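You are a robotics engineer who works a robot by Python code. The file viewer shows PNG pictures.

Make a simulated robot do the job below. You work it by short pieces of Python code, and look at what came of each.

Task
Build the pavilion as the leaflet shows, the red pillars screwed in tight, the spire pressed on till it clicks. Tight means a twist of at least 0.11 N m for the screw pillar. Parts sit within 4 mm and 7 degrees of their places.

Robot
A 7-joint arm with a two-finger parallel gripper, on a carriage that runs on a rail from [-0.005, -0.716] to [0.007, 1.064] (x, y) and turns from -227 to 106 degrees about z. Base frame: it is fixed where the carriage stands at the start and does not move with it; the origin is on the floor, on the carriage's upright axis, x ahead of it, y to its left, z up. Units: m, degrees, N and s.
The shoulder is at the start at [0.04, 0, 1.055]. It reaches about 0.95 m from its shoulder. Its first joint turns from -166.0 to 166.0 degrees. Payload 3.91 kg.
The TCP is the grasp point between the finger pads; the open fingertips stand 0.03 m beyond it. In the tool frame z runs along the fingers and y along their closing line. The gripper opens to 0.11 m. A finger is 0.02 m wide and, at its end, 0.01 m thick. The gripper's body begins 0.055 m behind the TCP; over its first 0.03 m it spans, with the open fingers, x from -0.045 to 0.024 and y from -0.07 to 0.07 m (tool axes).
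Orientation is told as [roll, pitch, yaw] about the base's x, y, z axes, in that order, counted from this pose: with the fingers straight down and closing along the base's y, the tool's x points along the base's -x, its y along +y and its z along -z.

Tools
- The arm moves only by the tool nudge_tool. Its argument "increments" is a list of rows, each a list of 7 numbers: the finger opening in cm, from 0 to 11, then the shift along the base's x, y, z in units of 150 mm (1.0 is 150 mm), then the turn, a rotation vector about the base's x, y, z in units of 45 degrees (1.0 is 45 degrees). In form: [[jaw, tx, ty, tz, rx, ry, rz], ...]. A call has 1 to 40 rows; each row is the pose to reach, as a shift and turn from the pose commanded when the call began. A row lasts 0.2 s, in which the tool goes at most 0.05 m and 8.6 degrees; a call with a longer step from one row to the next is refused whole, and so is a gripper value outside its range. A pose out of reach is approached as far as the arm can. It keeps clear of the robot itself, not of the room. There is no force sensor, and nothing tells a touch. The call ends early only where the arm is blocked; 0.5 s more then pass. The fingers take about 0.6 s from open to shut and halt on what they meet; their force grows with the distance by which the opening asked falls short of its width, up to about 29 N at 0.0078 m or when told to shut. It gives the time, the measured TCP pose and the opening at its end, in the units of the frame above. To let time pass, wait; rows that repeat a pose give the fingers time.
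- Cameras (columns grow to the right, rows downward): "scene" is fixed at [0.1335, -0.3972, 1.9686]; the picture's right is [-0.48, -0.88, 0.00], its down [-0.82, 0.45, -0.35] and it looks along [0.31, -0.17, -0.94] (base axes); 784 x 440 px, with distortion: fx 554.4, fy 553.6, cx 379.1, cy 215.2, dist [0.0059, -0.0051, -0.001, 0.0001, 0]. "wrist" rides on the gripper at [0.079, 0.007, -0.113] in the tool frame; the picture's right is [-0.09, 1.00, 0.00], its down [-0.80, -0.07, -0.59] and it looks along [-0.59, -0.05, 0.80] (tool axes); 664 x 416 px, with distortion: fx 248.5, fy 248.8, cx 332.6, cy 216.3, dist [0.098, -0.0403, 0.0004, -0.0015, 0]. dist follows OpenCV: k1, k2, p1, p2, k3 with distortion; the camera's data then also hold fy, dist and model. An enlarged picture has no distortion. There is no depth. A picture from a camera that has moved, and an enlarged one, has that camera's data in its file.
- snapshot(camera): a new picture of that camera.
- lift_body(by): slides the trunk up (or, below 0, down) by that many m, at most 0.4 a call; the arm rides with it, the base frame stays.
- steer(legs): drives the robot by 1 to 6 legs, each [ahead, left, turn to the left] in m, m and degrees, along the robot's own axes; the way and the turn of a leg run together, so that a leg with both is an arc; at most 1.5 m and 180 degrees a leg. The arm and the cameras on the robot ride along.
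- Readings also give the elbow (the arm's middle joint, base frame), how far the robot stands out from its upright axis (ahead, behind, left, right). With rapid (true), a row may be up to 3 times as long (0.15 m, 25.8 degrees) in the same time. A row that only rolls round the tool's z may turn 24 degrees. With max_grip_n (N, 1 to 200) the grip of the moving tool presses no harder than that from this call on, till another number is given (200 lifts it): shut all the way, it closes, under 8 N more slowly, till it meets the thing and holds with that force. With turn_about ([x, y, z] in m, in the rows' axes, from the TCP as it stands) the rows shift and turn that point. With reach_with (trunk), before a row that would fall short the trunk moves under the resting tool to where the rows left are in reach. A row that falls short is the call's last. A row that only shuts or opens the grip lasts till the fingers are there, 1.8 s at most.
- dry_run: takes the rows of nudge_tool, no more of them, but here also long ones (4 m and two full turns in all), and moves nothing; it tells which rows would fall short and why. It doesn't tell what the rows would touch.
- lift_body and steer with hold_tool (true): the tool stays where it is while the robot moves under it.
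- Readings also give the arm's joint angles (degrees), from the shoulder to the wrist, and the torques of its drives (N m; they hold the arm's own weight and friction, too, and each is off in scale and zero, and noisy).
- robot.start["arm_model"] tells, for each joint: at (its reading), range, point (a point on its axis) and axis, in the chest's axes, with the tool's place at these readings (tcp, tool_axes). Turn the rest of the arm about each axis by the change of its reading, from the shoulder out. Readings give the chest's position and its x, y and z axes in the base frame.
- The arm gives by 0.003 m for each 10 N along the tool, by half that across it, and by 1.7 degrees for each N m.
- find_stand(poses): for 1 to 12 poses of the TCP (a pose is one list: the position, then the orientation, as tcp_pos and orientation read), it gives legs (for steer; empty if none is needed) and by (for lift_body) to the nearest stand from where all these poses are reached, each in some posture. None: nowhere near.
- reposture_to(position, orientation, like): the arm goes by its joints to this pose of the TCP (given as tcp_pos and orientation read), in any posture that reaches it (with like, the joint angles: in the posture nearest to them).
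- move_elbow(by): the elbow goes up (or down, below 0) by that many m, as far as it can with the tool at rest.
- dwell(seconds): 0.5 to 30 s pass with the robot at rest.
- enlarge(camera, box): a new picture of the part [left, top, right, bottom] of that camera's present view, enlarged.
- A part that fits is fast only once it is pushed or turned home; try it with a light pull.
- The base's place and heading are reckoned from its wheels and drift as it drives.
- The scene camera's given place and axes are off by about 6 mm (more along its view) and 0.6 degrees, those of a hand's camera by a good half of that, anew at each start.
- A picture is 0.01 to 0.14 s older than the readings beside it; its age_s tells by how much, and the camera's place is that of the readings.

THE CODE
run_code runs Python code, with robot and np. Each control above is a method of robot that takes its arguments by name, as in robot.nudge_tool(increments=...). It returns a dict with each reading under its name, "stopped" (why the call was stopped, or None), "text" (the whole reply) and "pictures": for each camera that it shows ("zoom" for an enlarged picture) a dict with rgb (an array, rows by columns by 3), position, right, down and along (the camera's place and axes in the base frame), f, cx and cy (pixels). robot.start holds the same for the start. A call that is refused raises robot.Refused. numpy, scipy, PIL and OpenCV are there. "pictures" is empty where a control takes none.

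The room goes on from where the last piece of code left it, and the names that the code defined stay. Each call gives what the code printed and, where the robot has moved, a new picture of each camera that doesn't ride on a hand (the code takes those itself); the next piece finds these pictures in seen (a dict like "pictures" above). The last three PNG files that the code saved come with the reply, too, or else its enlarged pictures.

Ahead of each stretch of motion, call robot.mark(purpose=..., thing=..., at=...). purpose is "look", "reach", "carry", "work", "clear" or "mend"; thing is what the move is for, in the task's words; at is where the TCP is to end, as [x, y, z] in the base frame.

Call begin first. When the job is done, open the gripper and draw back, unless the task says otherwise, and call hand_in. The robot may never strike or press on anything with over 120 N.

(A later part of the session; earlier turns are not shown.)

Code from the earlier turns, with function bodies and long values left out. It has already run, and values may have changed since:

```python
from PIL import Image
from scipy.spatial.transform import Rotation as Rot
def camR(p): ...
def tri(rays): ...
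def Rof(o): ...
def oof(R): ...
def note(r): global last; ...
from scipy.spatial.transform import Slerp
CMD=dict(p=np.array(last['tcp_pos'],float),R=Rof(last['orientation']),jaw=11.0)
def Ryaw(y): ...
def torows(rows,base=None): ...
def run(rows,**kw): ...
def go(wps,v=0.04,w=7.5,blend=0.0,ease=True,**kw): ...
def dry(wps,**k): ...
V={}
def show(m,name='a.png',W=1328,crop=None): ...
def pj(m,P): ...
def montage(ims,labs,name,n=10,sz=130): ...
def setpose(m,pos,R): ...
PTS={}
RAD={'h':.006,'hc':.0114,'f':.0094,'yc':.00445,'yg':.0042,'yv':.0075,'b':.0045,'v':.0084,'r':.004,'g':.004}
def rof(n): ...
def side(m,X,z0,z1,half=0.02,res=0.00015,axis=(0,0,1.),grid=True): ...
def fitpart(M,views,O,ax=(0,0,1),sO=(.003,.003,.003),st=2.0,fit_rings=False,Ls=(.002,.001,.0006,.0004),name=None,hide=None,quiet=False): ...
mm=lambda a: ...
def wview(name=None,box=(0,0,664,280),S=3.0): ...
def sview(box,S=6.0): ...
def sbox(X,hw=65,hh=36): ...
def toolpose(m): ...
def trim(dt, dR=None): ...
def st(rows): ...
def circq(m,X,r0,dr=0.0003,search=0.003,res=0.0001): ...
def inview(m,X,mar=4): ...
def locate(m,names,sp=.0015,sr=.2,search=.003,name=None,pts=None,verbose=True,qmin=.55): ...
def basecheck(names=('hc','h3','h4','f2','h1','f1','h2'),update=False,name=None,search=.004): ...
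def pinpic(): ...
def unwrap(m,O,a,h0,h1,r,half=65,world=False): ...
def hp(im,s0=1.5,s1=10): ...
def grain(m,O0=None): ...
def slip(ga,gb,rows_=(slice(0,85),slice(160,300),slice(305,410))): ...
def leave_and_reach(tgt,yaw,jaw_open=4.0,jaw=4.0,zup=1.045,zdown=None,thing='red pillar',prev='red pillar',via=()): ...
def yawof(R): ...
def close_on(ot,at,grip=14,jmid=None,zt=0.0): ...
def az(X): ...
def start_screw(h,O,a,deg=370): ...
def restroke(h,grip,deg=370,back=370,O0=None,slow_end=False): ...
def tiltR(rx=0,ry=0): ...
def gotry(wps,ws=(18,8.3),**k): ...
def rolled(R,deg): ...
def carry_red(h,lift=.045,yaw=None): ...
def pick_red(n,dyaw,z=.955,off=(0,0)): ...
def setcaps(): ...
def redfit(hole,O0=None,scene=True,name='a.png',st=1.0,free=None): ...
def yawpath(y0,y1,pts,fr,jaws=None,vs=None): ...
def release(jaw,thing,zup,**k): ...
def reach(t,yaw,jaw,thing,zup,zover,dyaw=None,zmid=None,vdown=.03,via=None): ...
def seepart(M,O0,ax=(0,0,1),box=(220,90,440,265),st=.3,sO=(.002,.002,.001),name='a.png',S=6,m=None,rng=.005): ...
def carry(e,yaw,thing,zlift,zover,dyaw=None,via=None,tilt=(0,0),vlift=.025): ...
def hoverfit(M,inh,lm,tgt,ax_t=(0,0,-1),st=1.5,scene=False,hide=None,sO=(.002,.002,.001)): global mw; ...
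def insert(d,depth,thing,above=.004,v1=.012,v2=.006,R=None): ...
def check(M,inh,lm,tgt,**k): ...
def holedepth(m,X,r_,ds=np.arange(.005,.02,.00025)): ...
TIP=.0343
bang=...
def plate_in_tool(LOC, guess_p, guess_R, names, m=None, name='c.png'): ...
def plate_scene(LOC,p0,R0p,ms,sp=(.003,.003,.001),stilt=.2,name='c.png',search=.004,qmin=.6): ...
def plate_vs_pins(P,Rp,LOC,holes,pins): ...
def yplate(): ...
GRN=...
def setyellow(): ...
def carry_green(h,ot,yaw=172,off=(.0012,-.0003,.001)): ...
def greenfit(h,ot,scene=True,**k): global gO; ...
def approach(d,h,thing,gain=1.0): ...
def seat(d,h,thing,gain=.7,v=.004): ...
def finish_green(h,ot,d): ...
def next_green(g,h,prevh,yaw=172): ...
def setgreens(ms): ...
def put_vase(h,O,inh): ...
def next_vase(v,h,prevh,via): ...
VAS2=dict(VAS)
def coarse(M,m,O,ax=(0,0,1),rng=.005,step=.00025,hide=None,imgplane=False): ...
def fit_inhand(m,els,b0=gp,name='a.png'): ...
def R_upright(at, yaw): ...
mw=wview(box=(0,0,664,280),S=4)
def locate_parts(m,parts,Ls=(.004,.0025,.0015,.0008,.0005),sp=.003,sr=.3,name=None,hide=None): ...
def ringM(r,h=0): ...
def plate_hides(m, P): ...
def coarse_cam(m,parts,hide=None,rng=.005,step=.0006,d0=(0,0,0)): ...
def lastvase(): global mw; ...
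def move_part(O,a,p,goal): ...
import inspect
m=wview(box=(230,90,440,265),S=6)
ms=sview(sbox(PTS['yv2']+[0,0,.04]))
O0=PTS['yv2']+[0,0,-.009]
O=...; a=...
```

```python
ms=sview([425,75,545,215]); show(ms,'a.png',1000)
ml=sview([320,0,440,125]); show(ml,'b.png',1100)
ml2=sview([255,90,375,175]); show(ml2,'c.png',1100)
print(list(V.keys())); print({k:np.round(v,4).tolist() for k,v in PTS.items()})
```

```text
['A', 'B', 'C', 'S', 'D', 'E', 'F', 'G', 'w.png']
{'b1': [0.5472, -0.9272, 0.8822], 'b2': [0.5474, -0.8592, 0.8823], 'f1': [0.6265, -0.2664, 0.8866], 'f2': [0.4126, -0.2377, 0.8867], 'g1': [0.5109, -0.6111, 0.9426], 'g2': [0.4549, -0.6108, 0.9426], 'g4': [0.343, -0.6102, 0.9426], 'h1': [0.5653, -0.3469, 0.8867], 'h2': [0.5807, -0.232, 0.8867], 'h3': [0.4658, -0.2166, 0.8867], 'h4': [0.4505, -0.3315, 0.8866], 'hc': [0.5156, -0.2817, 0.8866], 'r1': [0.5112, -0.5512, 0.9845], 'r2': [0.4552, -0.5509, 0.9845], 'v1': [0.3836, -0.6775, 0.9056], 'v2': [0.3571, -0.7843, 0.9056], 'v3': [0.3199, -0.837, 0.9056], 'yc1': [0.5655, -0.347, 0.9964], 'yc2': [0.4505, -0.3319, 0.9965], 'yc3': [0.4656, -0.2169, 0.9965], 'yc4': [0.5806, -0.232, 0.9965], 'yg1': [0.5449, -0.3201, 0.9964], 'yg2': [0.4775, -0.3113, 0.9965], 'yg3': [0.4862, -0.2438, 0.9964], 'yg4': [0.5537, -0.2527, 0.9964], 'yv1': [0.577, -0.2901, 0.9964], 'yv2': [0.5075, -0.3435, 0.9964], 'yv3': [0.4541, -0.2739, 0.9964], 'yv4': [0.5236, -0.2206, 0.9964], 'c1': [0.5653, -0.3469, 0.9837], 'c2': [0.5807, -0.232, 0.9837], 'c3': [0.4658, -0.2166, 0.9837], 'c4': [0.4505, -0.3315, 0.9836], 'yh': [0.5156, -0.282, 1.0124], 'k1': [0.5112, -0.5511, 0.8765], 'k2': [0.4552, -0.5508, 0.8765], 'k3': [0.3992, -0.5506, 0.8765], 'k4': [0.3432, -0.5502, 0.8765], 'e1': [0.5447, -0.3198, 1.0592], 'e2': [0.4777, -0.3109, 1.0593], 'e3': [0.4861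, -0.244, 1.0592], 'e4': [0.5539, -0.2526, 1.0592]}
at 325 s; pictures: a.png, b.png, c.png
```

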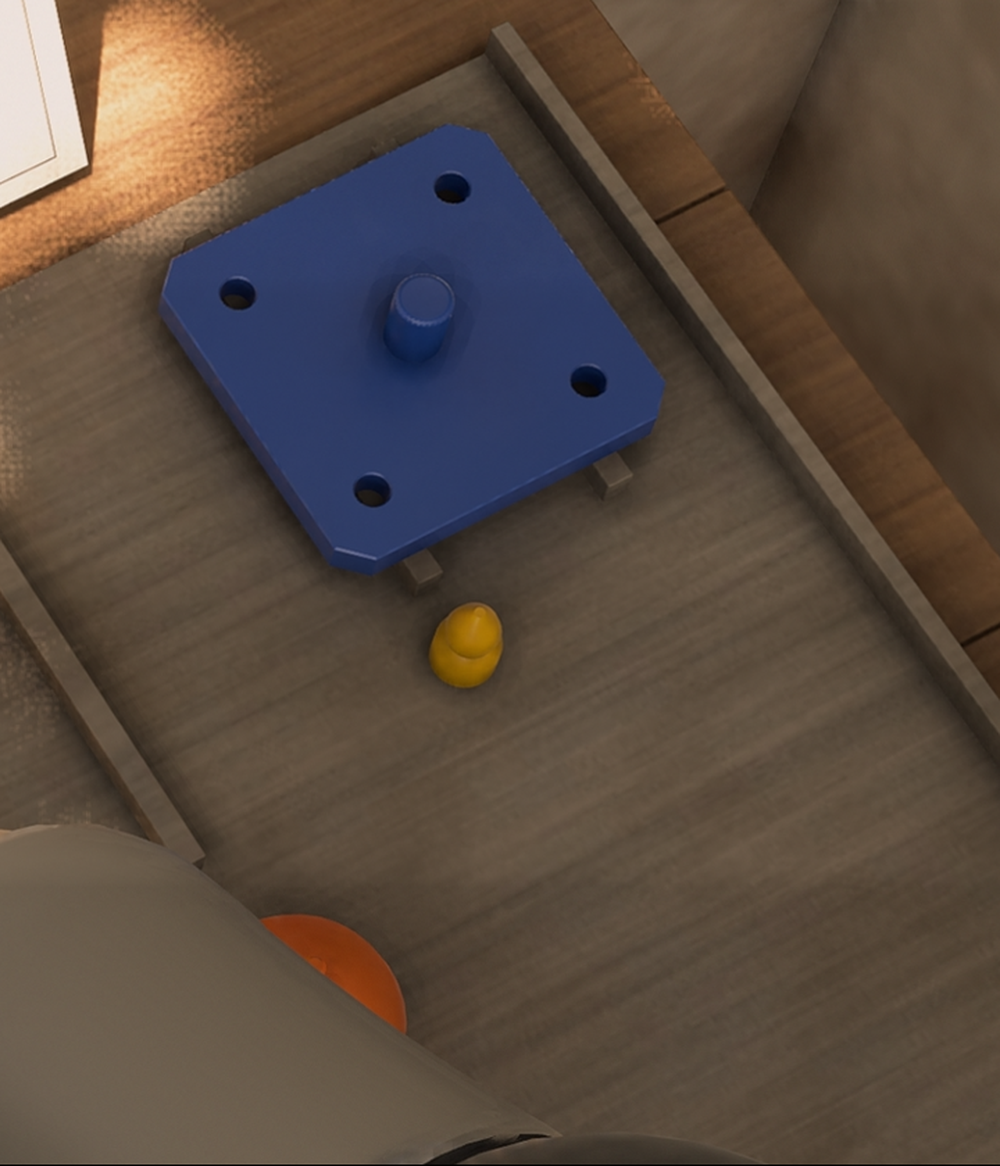

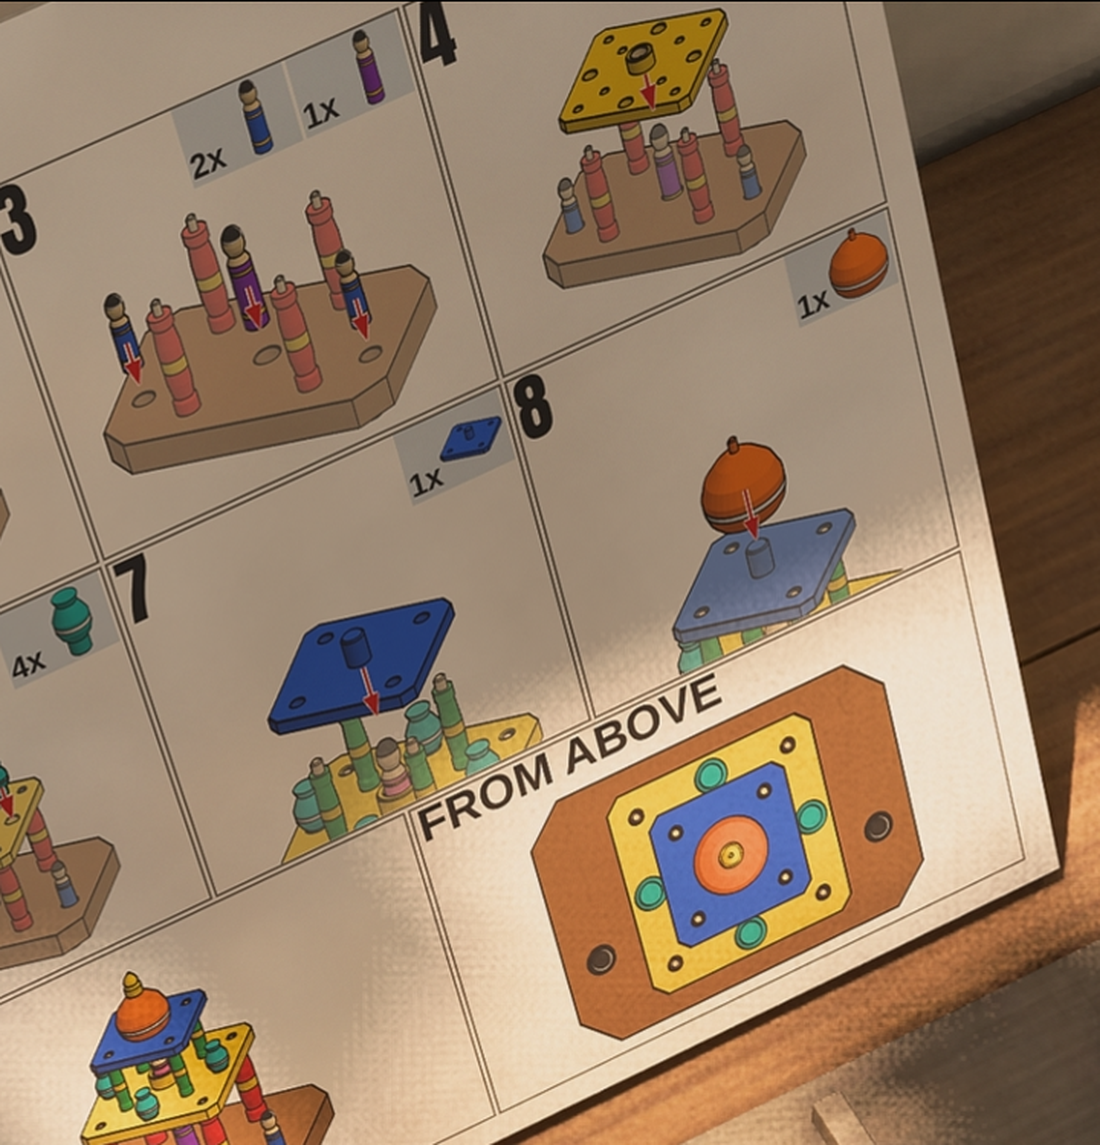

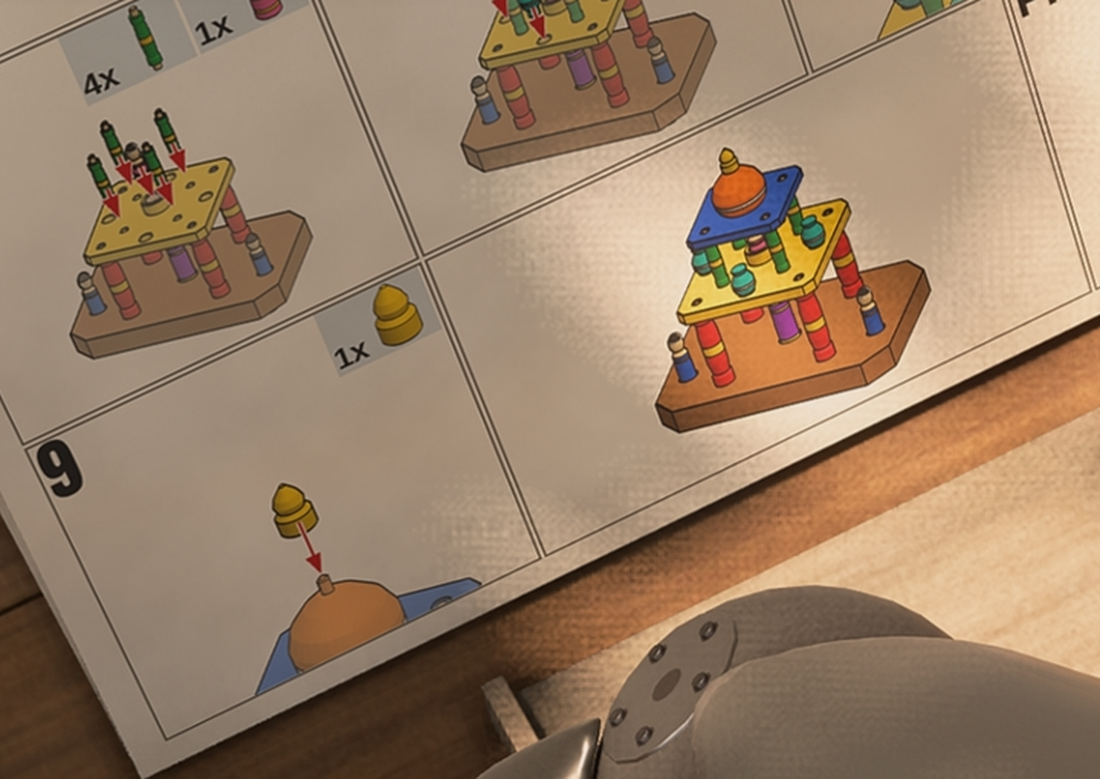

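```python
del V['w.png']
ms=sview([425,75,545,215]); V['S2']=ms
for k,m in V.items():
    print(k,np.round(m['position'],3),m['rgb'].shape,[bool(inview(m,np.array(X))) for X in [(0.58,-.893,.89),(.44,-.757,.9),(.512,-.866,.88)]])
ims=[];labs=[]
for k in ['A','B','C','D','E','F','G','S2']:
    m=V[k]
    if inview(m,np.array((0.58,-.893,.89))):
        ims.append(side(m,(0.5813,-.893,0),.865,.915,half=.025,res=.00015)); labs.append(k)
print(labs)
Image.fromarray(np.hstack(ims[:4])).save('a.png')
if len(ims)>4: Image.fromarray(np.hstack(ims[4:])).save('b.png')
```

```text
A [ 0.278 -0.892  1.211] (840, 1992, 3) [True, True, True]
B [ 0.48  -0.781  1.202] (840, 1992, 3) [False, True, False]
C [ 0.598 -0.57   1.182] (840, 1992, 3) [False, True, False]
S [ 0.133 -0.399  1.969] (1710, 2580, 3) [True, True, True]
D [ 0.654 -0.202  1.106] (840, 1992, 3) [False, False, False]
E [ 0.488 -0.979  1.04 ] (1120, 2656, 3) [True, False, True]
F [ 0.406 -0.922  1.055] (1120, 2656, 3) [True, True, True]
G [ 0.566 -0.806  1.033] (1120, 2656, 3) [False, True, False]
S2 [ 0.133 -0.399  1.969] (840, 720, 3) [True, True, True]
['A', 'E', 'F', 'S2']
at 325 s; pictures: a.png
```

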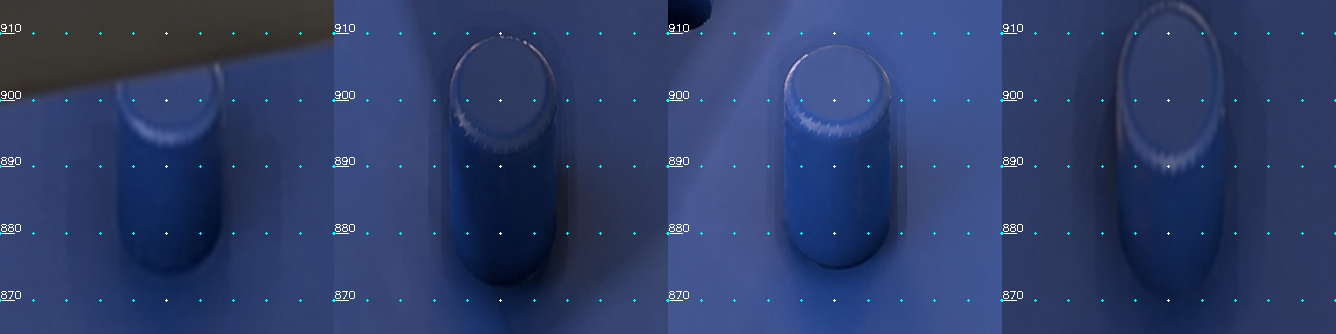

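```python
show(V['E'],'a.png'); show(V['F'],'b.png'); show(V['G'],'c.png'); print(RAD); print(VAS2); print(GRN)
```

```text
{'h': 0.006, 'hc': 0.0114, 'f': 0.0094, 'yc': 0.00445, 'yg': 0.0042, 'yv': 0.0075, 'b': 0.0045, 'v': 0.0084, 'r': 0.004, 'g': 0.004, 'c': 0.01097, 'yh': 0.0095, 'e': 0.00698}
{'prof': [[-0.0004, 0.006], [0.0005, 0.006900000000000001], [0.0096, 0.0069500000000000004], [0.0134, 0.01], [0.018600000000000002, 0.012], [0.026600000000000002, 0.012], [0.0366, 0.0066], [0.0415, 0.008400000000000001], [0.0416, 0.0]], 'rings': [[0.00045, 0.006900000000000001], [0.0206, 0.011949999999999999], [0.0242, 0.011949999999999999], [0.0416, 0.00838]], 'sil': [[0.001, 0.0085, 0.0069500000000000004, 0.0069500000000000004], [0.010199999999999999, 0.013, 0.00745, 0.009699999999999999], [0.014, 0.018, 0.010230000000000001, 0.01177], [0.0192, 0.026, 0.011980000000000001, 0.011980000000000001], [0.0275, 0.0355, 0.0115, 0.0072], [0.037200000000000004, 0.041, 0.0068, 0.008199999999999999]]}
{'prof': [[-0.0619, 0.007], [-0.054, 0.007], [-0.051, 0.006], [-0.039, 0.007], [-0.021, 0.007], [-0.009, 0.006], [-0.007, 0.007], [0.0, 0.007], [1e-05, 0.004], [0.008, 0.004], [0.009, 0.003]], 'rings': [[0.0, 0.00698], [-0.0273, 0.00698], [-0.03515, 0.007030000000000001], [-0.0619, 0.00696], [0.00795, 0.004019999999999999]], 'sil': [[-0.038, -0.024, 0.00697, 0.00697], [-0.061, -0.056, 0.00696, 0.00696], [-0.005, -0.001, 0.00697, 0.00697], [0.001, 0.007, 0.004, 0.004]]}
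at 325 s; pictures: a.png, b.png, c.png
```

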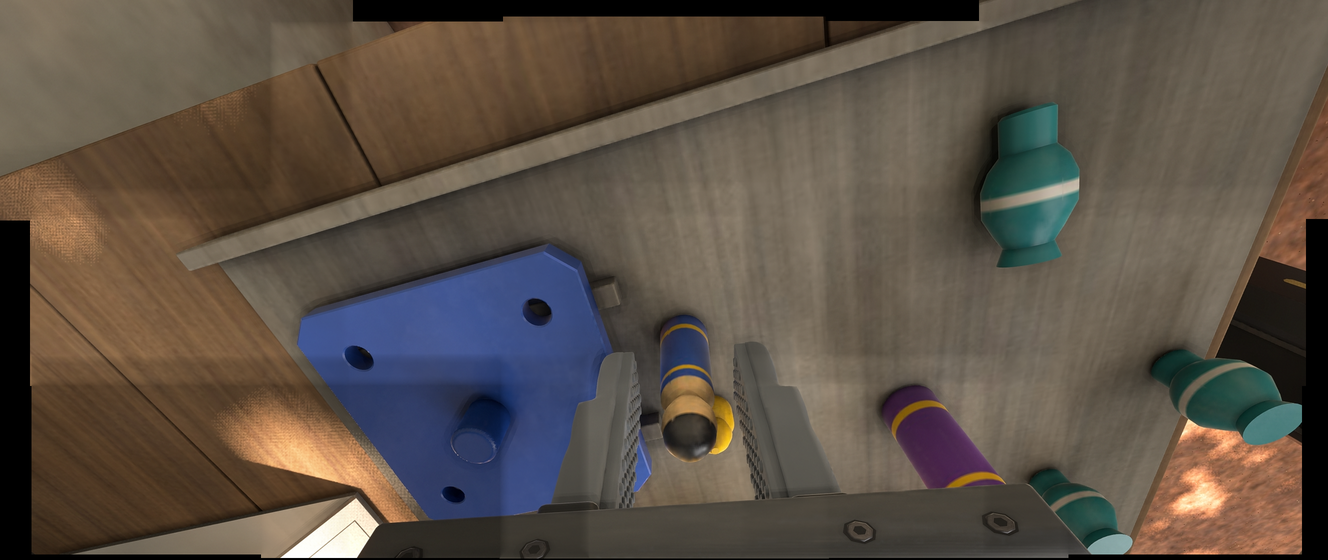

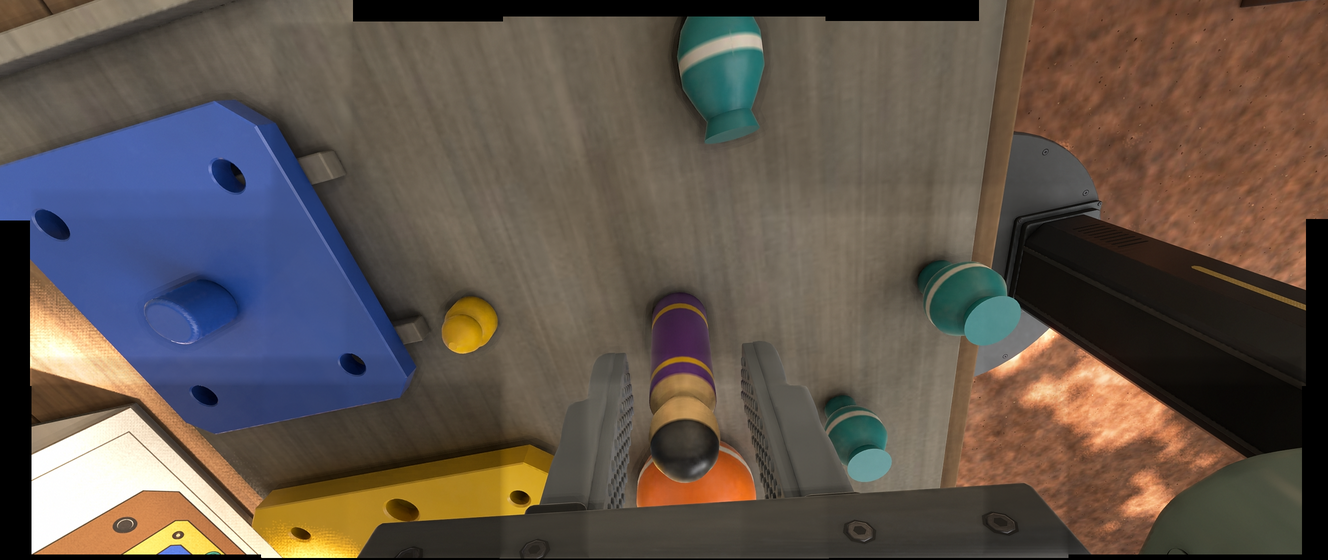

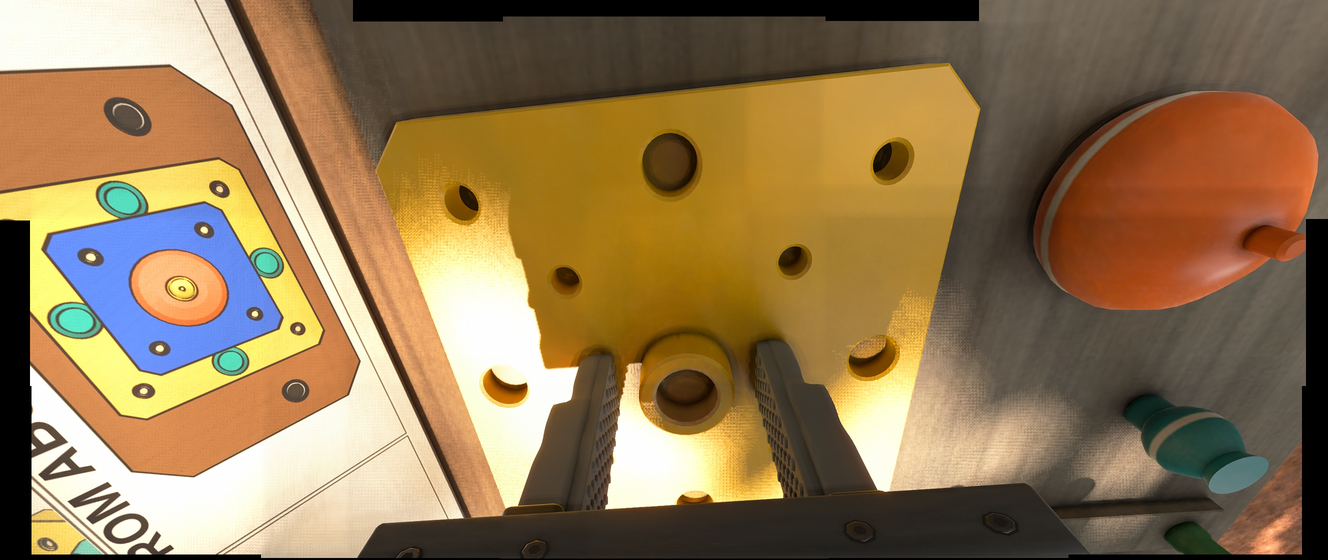

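```python
g={'b1':(0.5472,-0.9272,0.8822),'b2':(0.5474,-0.8592,0.8822),'b3':(0.6154,-0.8594,0.8822),'b4':(0.6152,-0.9274,0.8822)}
ims=[];labs=[]
BH={}
for n,X in g.items():
    rays=[]
    for k in ['A','E','F','S2']:
        m=V[k]; X=np.array(X)
        if not inview(m,X): continue
        Y,rr,vis,q=circq(m,X,.005,dr=.001); ims.append(vis); labs.append(f'{n}{k} {rr*2000:.1f} q{q:.2f}')
        print(n,k,np.round(Y*1000,2),round(rr*2000,2),round(q,2))
        if q>.6: rays.append((np.array(m['position']),(Y-m['position'])/np.linalg.norm(Y-m['position'])))
    if len(rays)>1:
        P,e=tri(rays); print('  tri',np.round(P*1000,2),np.round(np.array(e)*1000,2)); BH[n]=P
montage(ims,labs,'a.png',n=8,sz=170)
ims=[]
for k in ['A','F','S','S2']:
    ims.append(side(V[k],(0.512,-.866,0),.855,.905,half=.02,res=.00012))
Image.fromarray(np.hstack(ims)).save('b.png')
ims=[]
for k in ['B','C','G','S']:
    ims.append(side(V[k],(0.44,-.757,0),.845,.945,half=.04,res=.00023))
Image.fromarray(np.hstack(ims)).save('c.png')
```

```text
b1 A [ 547.18 -927.2   882.2 ] 9.02 0.5
b1 E [ 547.14 -927.16  882.2 ] 9.48 0.94
b1 F [ 547.19 -927.15  882.2 ] 9.49 1.0
b1 S2 [ 547.14 -927.16  882.2 ] 9.33 0.96
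  tri [ 547.14 -927.16  882.22] [0.01 0.02 0.02]
b2 A [ 547.5  -859.17  882.2 ] 9.02 0.75
b2 E [ 544.4  -856.18  882.2 ] 12.07 0.12
b2 F [ 547.48 -859.23  882.2 ] 9.46 0.98
b2 S2 [ 547.48 -859.18  882.2 ] 9.44 0.92
  tri [ 547.5  -859.19  882.17] [0.03 0.03 0.02]
b3 A [ 616.45 -856.6   882.2 ] 8.22 0.0
b3 E [ 615.67 -859.48  882.2 ] 9.39 0.94
b3 F [ 615.54 -859.58  882.2 ] 9.34 0.98
b3 S2 [ 615.41 -859.51  882.2 ] 9.39 0.96
  tri [ 615.5  -859.56  882.24] [0.1  0.04 0.11]
b4 A [ 612.98 -930.36  882.2 ] 7.76 0.02
b4 E [ 615.22 -927.52  882.2 ] 9.5 0.96
b4 F [ 615.29 -927.55  882.2 ] 9.43 1.0
b4 S2 [ 615.06 -927.54  882.2 ] 9.28 0.83
  tri [ 615.07 -927.54  882.33] [0.05 0.04 0.08]
at 325 s; pictures: a.png, b.png, c.png
```

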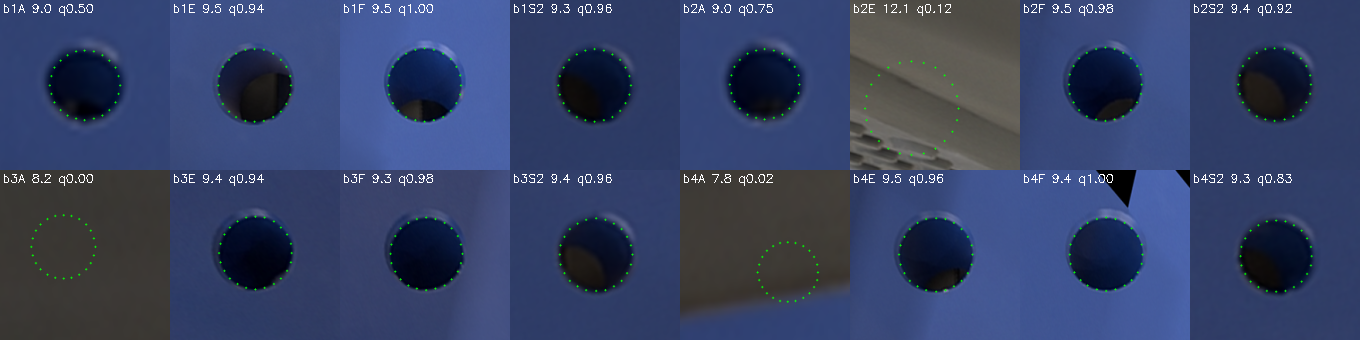

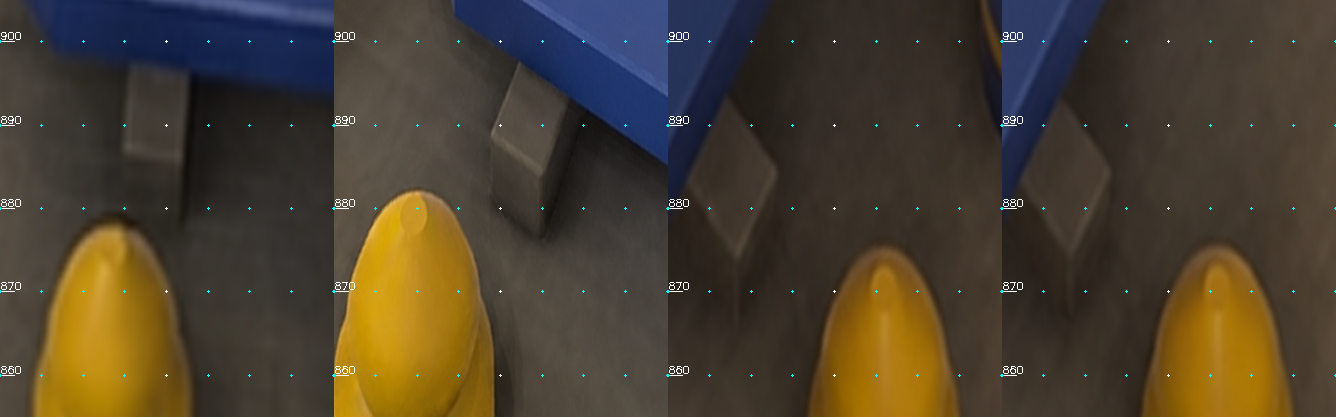

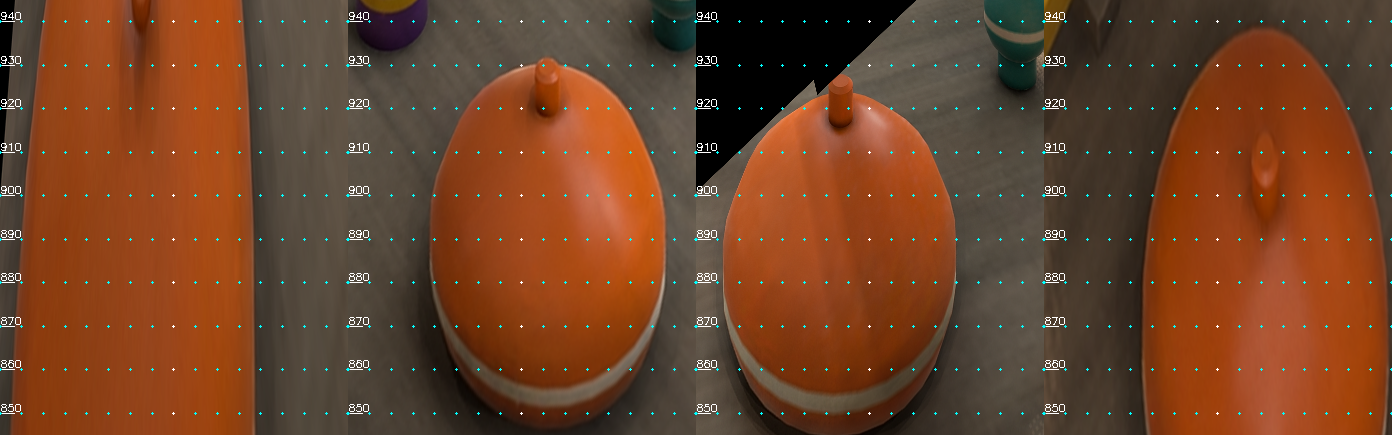

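```python
def sideray(m,X,z0,z1,s_,z):
    base=np.array([X[0],X[1],0.]); a=np.array([0,0,1.]); mid=base+a*(z0+z1)/2; s=np.cross(mid-m['position'],a); s/=np.linalg.norm(s)
    P=base+a*z+s*s_; d=P-m['position']; return np.array(m['position']),d/np.linalg.norm(d)
for n in BH: PTS[n]=np.array([BH[n][0],BH[n][1],.8822])
RAD['b']=.0047
Xd=(0.44,-.757)
DP,e=tri([sideray(V['C'],Xd,.845,.945,.0055,.930),sideray(V['G'],Xd,.845,.945,-.0068,.926),sideray(V['S'],Xd,.845,.945,.0108,.908)]); print('dome pin',DP,e)
Xs=(0.512,-.866)
SP,e=tri([sideray(V['A'],Xs,.855,.905,118*.00012-.02,.905-245*.00012),sideray(V['F'],Xs,.855,.905,(413-334)*.00012-.02,.905-215*.00012),sideray(V['S2'],Xs,.855,.905,(1217-1002)*.00012-.02,.905-288*.00012)]); print('spire tip',SP,e)
ims=[]
for k in ['A','E','F','S2']:
    ims.append(side(V[k],SP,.84,.90,half=.015,res=.00009))
Image.fromarray(np.hstack(ims)).save('b.png')
ims=[]
for k in ['C','G']:
    ims.append(side(V[k],DP,.835,.930,half=.035,res=.0001))
Image.fromarray(np.hstack(ims)).save('c.png')
```

```text
dome pin [ 0.4289 -0.7607  0.9191] [np.float64(0.0005923522468902004), np.float64(0.0002394583323687236), np.float64(0.0004669642650206726)]
spire tip [ 0.5006 -0.8612  0.8907] [np.float64(0.0004633024907171862), np.float64(0.00028641946137990026), np.float64(0.0001986471238269992)]
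at 325 s; pictures: b.png, c.png
```

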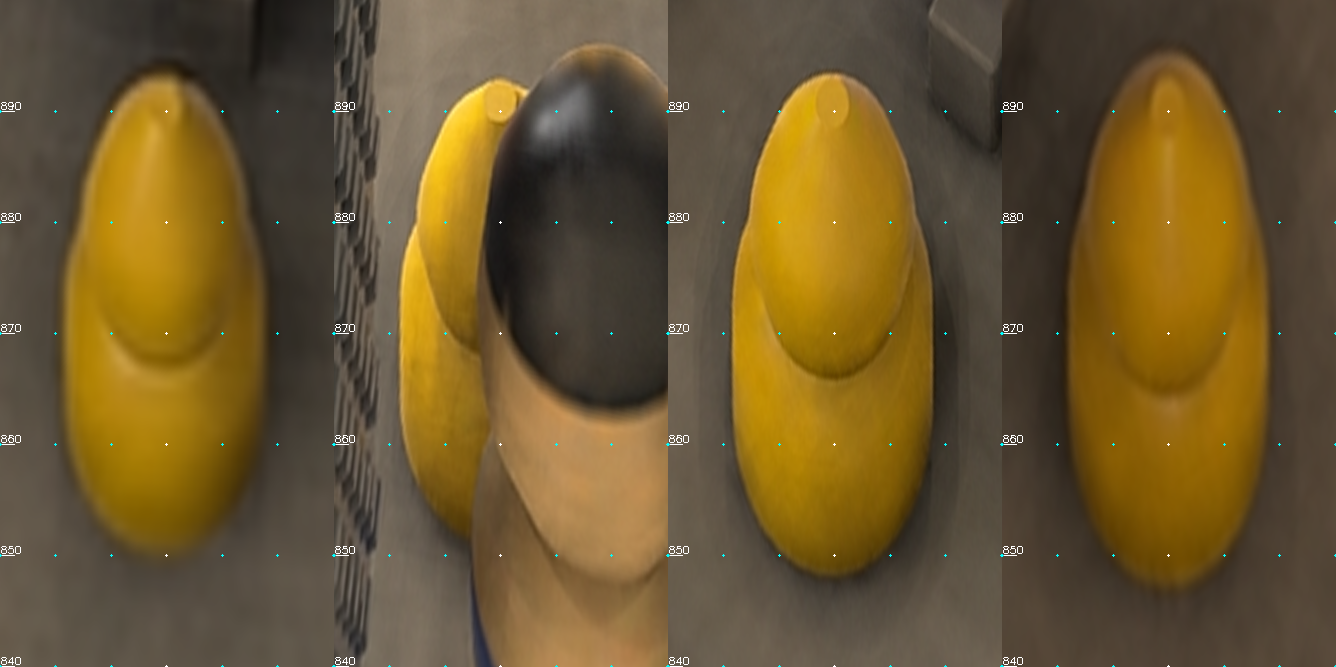

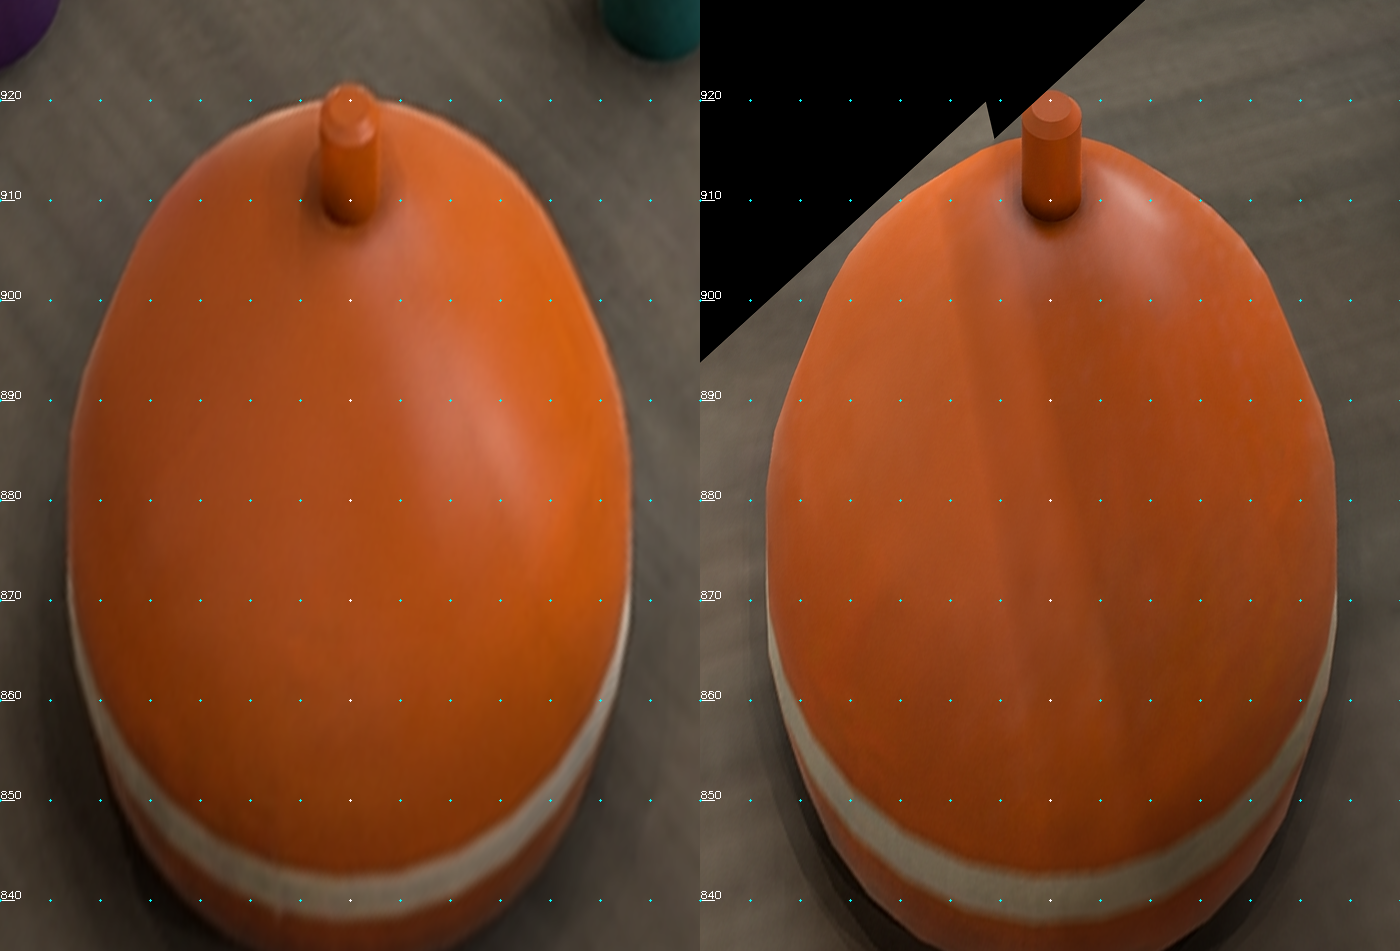

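```python
BN=['b1','b2','b3','b4']
BC=np.mean([PTS[n] for n in BN],axis=0); 
ang=np.degrees(np.mean([np.arctan2(*(PTS['b4']-PTS['b1'])[[1,0]]),np.arctan2(*(PTS['b3']-PTS['b2'])[[1,0]]),np.arctan2(*(PTS['b2']-PTS['b1'])[[1,0]])-np.pi/2,np.arctan2(*(PTS['b3']-PTS['b4'])[[1,0]])-np.pi/2]))
print(BC,ang)
RB=Rot.from_euler('z',ang,degrees=True).as_matrix()
BLOC={'b1':np.array([-.034,-.034,0]),'b2':np.array([-.034,.034,0]),'b3':np.array([.034,.034,0]),'b4':np.array([.034,-.034,0])}
print([np.round((BC+RB@BLOC[n]-PTS[n])*1000,2) for n in BN])
PEG=dict(prof=mm([(0,8),(18.8,8),(20,6.8),(20.1,0)]),rings=mm([(0,8),(18.8,8),(20,6.8)]),sil=mm([(1,18,8,8)]))
O,a,M_=fitpart(PEG,[V['E'],V['F'],V['S2']],BC+[0,0,.0008],sO=(.0005,.0005,.00005),st=.1,fit_rings=True,name='a.png',Ls=(.001,.0006,.0004))
Rg=Ryaw(90+ang)
t=BC+[0,0,.0008+.0045+TIP]-Rg@np.array([-.001,0,0])
p=CMD['p'].copy(); R0=CMD['R'].copy(); back=p-R0[:,2]*.055
sl=Slerp([0,1],Rot.from_matrix([R0,Rg]))
wps=[(back,R0,3.4,.03),(np.array([.54,-.68,1.055]),sl(.7).as_matrix(),3.4,.045),(np.array([t[0],t[1],.985]),Rg,3.4,.045),(t,Rg,3.4,.025)]
print(t,back); dry(wps,w=8.3,blend=.7)
```

```text
[ 0.5813 -0.8934  0.8822] -0.3234995064343074
[array([-0.03, -0.01,  0.  ]), array([-0.01,  0.02,  0.  ]), array([-0.01,  0.  ,  0.  ]), array([ 0.04, -0.01,  0.  ])]
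O [ 581.3537 -893.3319  882.9995] ax(deg) [-0.    0.01 57.3 ] sd [0.04 0.03 0.05] [0.08 0.09]
[[-0.22, 7.99], [18.7, 7.98], [19.56, 7.04]]
[ 0.5813 -0.8944  0.9218] [ 0.4962 -0.4077  1.0609]
18 rows; every row is in reach
at 325 s; pictures: scene, a.png
```

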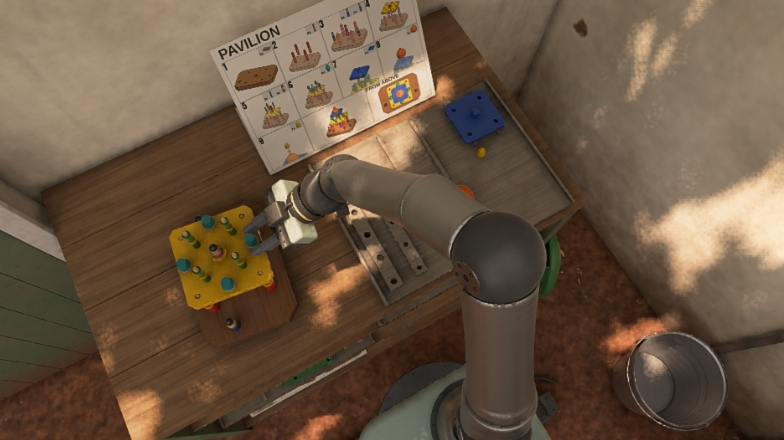

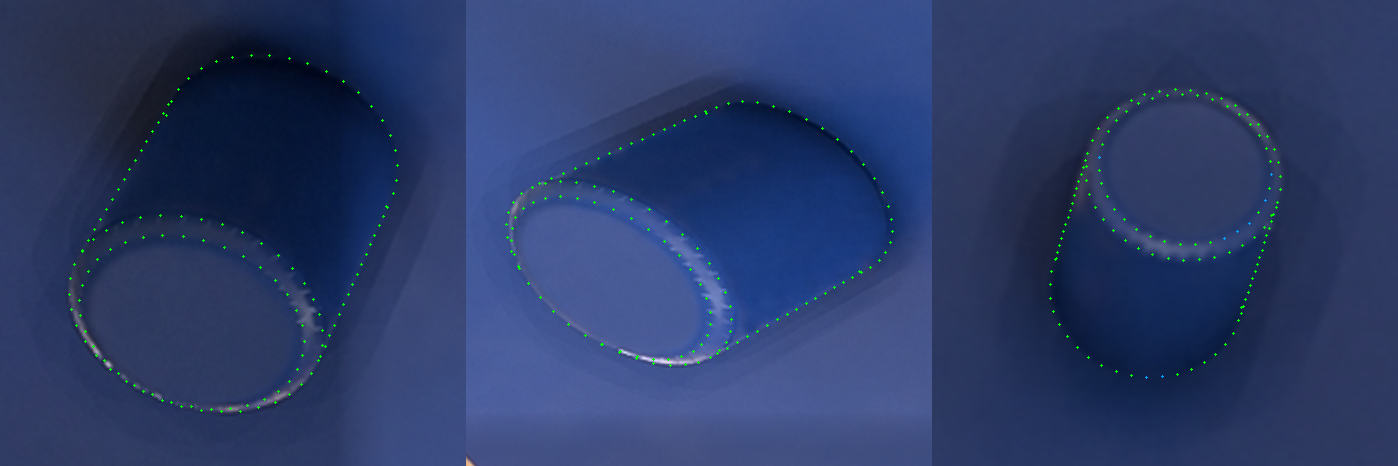

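```python
robot.mark(purpose='reach',thing='blue roof',at=[float(x) for x in t])
go(wps,w=8.3,blend=.7)
mw=wview(box=(0,0,664,280),S=4); show(mw,'b.png')
locate(mw,BN,name='c.png',search=.004,sp=.003,sr=.3)
p,R=toolpose(mw); print('tool',p,oof(R)); print('roof centre in tool',R.T@(BC+[0,0,.0008]-p)*1000, 'axis',R.T@[0,0,-1])
```

```text
t 329.3 p [0.5827, -0.8953, 0.9226] o [0.3, 0.0, 89.4] gap 0.0339 stop None
  q [31.8, 50.4, -0.8, 68.7, 0.6, 61.1, -122.3] tau [-0.71, -28.14, 0.87, -7.69, -0.11, -0.1, -0.23]
  err mm [ 1.4 -0.9  0.8] deg [45.2  36.63 75.7 ]
locate d [ 0.14 -0.03 -0.58] [-0.01  0.01 -0.05] {'b1': 0.0, 'b4': 0.0}
tool [ 0.5832 -0.8951  0.9219] [-52.9293   7.668    3.205 ]
roof centre in tool [-1.7012  1.7849 38.9081] axis [ 0.0001 -0.0037  1.    ]
at 329 s; pictures: scene, b.png, c.png
```

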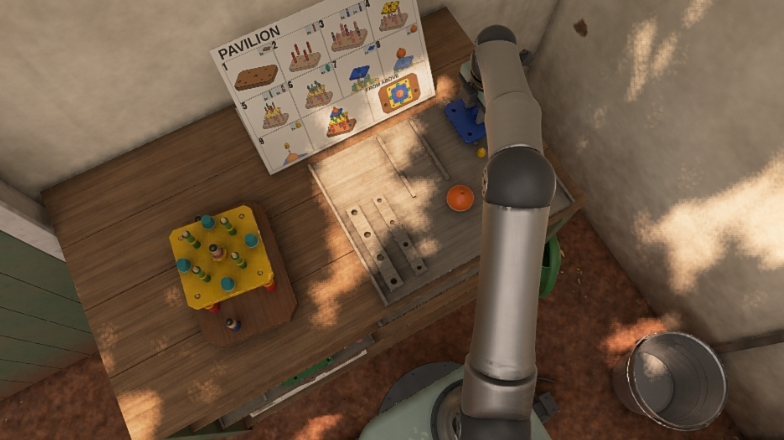

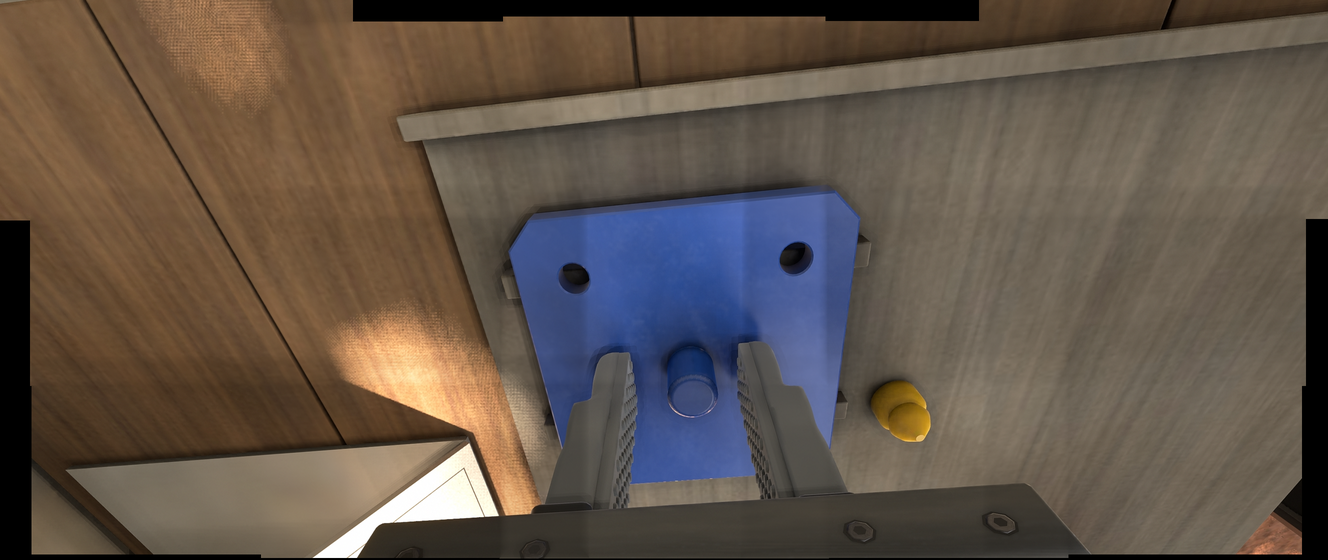

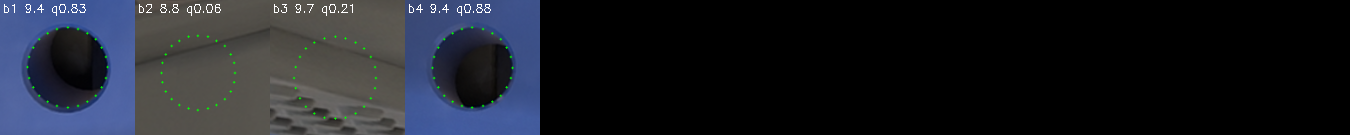

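```python
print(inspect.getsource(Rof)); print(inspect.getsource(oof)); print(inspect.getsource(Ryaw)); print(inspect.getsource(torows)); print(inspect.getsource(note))
R0=np.diag([-1.,1.,-1.])
import types,builtins
used=set()
def names(c):
    s=set(c.co_names)
    for k in c.co_consts:
        if isinstance(k,types.CodeType): s|=names(k)
    return s
for k,v in list(globals().items()):
    if isinstance(v,types.FunctionType) and v.__globals__ is globals(): used|=names(v.__code__)
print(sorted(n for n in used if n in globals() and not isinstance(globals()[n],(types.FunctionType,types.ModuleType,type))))
print(oof(R),oof(CMD['R']),last['orientation'])
```

```text
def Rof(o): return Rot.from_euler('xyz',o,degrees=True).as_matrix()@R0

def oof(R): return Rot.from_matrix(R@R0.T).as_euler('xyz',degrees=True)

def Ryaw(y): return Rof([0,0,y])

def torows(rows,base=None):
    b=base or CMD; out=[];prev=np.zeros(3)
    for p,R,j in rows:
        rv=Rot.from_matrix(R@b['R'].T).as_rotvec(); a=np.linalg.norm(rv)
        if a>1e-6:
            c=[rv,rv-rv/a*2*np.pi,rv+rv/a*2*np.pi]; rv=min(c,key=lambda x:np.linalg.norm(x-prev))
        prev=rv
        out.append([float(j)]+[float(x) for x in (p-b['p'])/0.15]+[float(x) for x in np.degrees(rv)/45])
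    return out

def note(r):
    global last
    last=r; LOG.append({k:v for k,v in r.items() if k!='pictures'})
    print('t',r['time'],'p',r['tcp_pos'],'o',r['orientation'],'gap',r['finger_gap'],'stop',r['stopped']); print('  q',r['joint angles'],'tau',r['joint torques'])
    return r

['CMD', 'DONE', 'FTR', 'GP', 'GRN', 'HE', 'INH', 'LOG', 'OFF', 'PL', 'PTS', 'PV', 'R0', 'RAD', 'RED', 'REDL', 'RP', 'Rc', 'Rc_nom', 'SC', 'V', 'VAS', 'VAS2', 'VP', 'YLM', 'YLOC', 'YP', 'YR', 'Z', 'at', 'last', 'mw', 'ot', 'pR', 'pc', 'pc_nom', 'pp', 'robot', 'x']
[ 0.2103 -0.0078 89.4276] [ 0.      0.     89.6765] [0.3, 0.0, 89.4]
at 329 s; pictures: none, as the robot has not moved
```

```python
p_,R_=trim([-.0005,.0015,.0022],[-.0037*.8,0,0])
print(oof(R_))
```

```text
[ 0.1696  0.     89.6765]
at 329 s; pictures: none, as the robot has not moved
```

```python
p_,R_=trim([-.0005,.0015,.0022],[.0037*.8,0,0]); print(oof(R_))
robot.mark(purpose='reach',thing='blue roof',at=[float(x) for x in p_])
run([(p_,R_,2.7),(p_,R_,2.3),(p_,R_,0.0)],max_grip_n=29)
mw=wview(box=(0,0,664,280),S=4); show(mw,'b.png')
locate(mw,['b1','b4'],name='c.png',search=.004,sp=.003,sr=.3)
p,R=toolpose(mw); print('tool',p,oof(R)); print('roof centre in tool',R.T@(BC+[0,0,.0008]-p)*1000, 'axis',R.T@[0,0,-1])
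gp,gR=R.T@(BC-p),R.T@RB
ms=sview([165,195,280,315]); setgreens(ms)
```

```text
[-0.1696  0.     89.6765]
t 330.3 p [0.5814, -0.8948, 0.919] o [-0.3, 0.3, 89.4] gap 0.0145 stop None
  q [31.9, 49.8, -0.7, 70.1, 0.6, 59.7, -122.4] tau [-1.08, -27.82, 0.73, -7.96, -0.09, 0.02, -0.18]
  err mm [ 1.6 -0.9 -0.6] deg [-0.3  -0.13 -0.28]
locate d [-0.1  -0.02  0.18] [0.   0.   0.01] {'b1': 0.0, 'b4': 0.0}
tool [ 0.5812 -0.8949  0.9199] [-0.1938  0.2267 89.4507]
roof centre in tool [-1.7253  0.059  36.8871] axis [-0.004   0.0034  1.    ]
1 [-0.61 -0.06 62.8 ] [-0.06  0.03]
2 [-0.18  0.45 62.8 ] [-0.04  0.02]
3 [-0.17 -0.13 62.8 ] [-0.04 -0.03]
4 [-0.14  0.07 62.8 ] [-0.   -0.02]
at 330 s; pictures: scene, b.png, c.png
```

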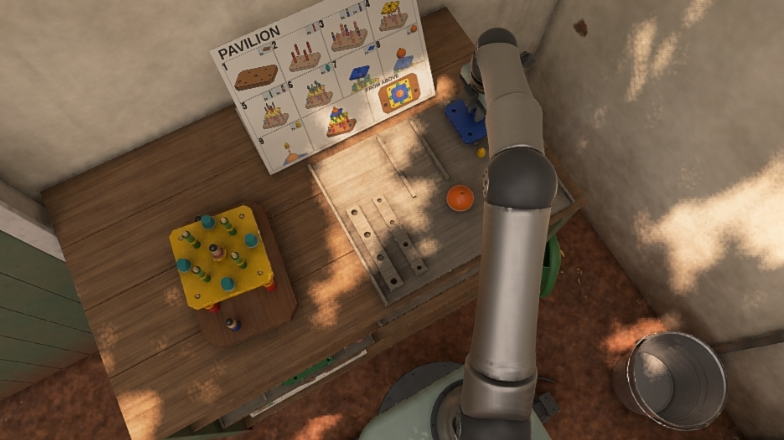

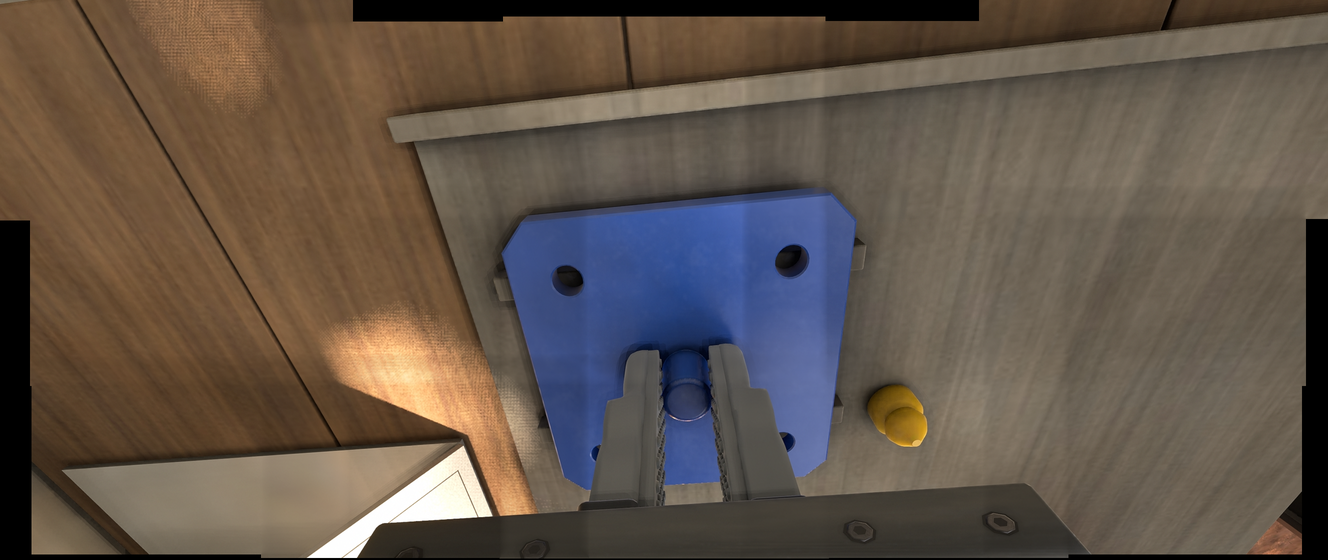

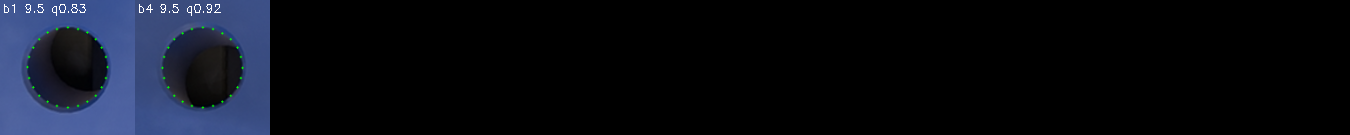

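```python
V['H']=mw
EN=['e1','e2','e3','e4']
for n in ['yc1','yc2','yc3','yc4']:
    Y,rr,vis,q=circq(ms,PTS[n],rof(n)); print(n,np.round((Y-PTS[n])*1000,2),round(rr*2000,2),q)
EC=np.mean([PTS[n] for n in EN],axis=0)
Rt=Rot.from_euler('z',bang,degrees=True).as_matrix()
d,th=plate_vs_pins(EC,Rt,BLOC,BN,EN); Rt=Rot.from_euler('z',-th).as_matrix()@Rt
Rtool=Rt@gR.T; print(oof(Rtool))
Rcmd=Ryaw(oof(Rtool)[2]+.2)
e=EC+[0,0,.009+.005+.0092]-Rcmd@gp
print(e)
p=CMD['p'].copy()
wps=[(p+[0,0,.05],CMD['R'],0,.022),(np.array([.535,-.56,1.15]),Rcmd,0,.04),(np.array([e[0],e[1],1.15]),Rcmd,0,.04),(e,Rcmd,0,.014)]
dry(wps,w=8.3,blend=.7)
robot.mark(purpose='carry',thing='blue roof',at=[float(x) for x in e])
go(wps,w=8.3,blend=.7)
mw=wview(box=(0,0,664,280),S=4); show(mw,'b.png')
ms=sview([165,175,280,315]); show(ms,'a.png',900)
```

```text
yc1 [-0.2  -0.02  0.  ] 8.63 0.75
yc2 [-0.01  0.27  0.  ] 8.51 0.7708333333333334
yc3 [0.22 0.07 0.  ] 8.47 0.75
yc4 [ 0.02 -0.09  0.  ] 8.49 0.6458333333333334
hole-pin mm [[-0.21, -0.27, -0.08], [0.05, 0.27, 0.01], [-0.09, -0.05, 0.04], [0.25, 0.05, 0.03]] mean [-0. -0.  0.] yaw 0.04
[-0.1938  0.2267 82.1102]
[ 0.5151 -0.2836  1.1201]
23 rows; every row is in reach
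t 335.4 p [0.5161, -0.2853, 1.12] o [0.0, 0.1, 82.4] gap 0.0145 stop None
  q [-18.9, 24.7, 14.2, 81.6, -6.1, 74.6, -49.4] tau [-0.9, -20.39, 2.06, -8.67, -0.08, 0.07, -0.29]
  err mm [ 1.  -1.7 -0.1] deg [-0.1   0.01  0.09]
at 335 s; pictures: scene, b.png, a.png
```

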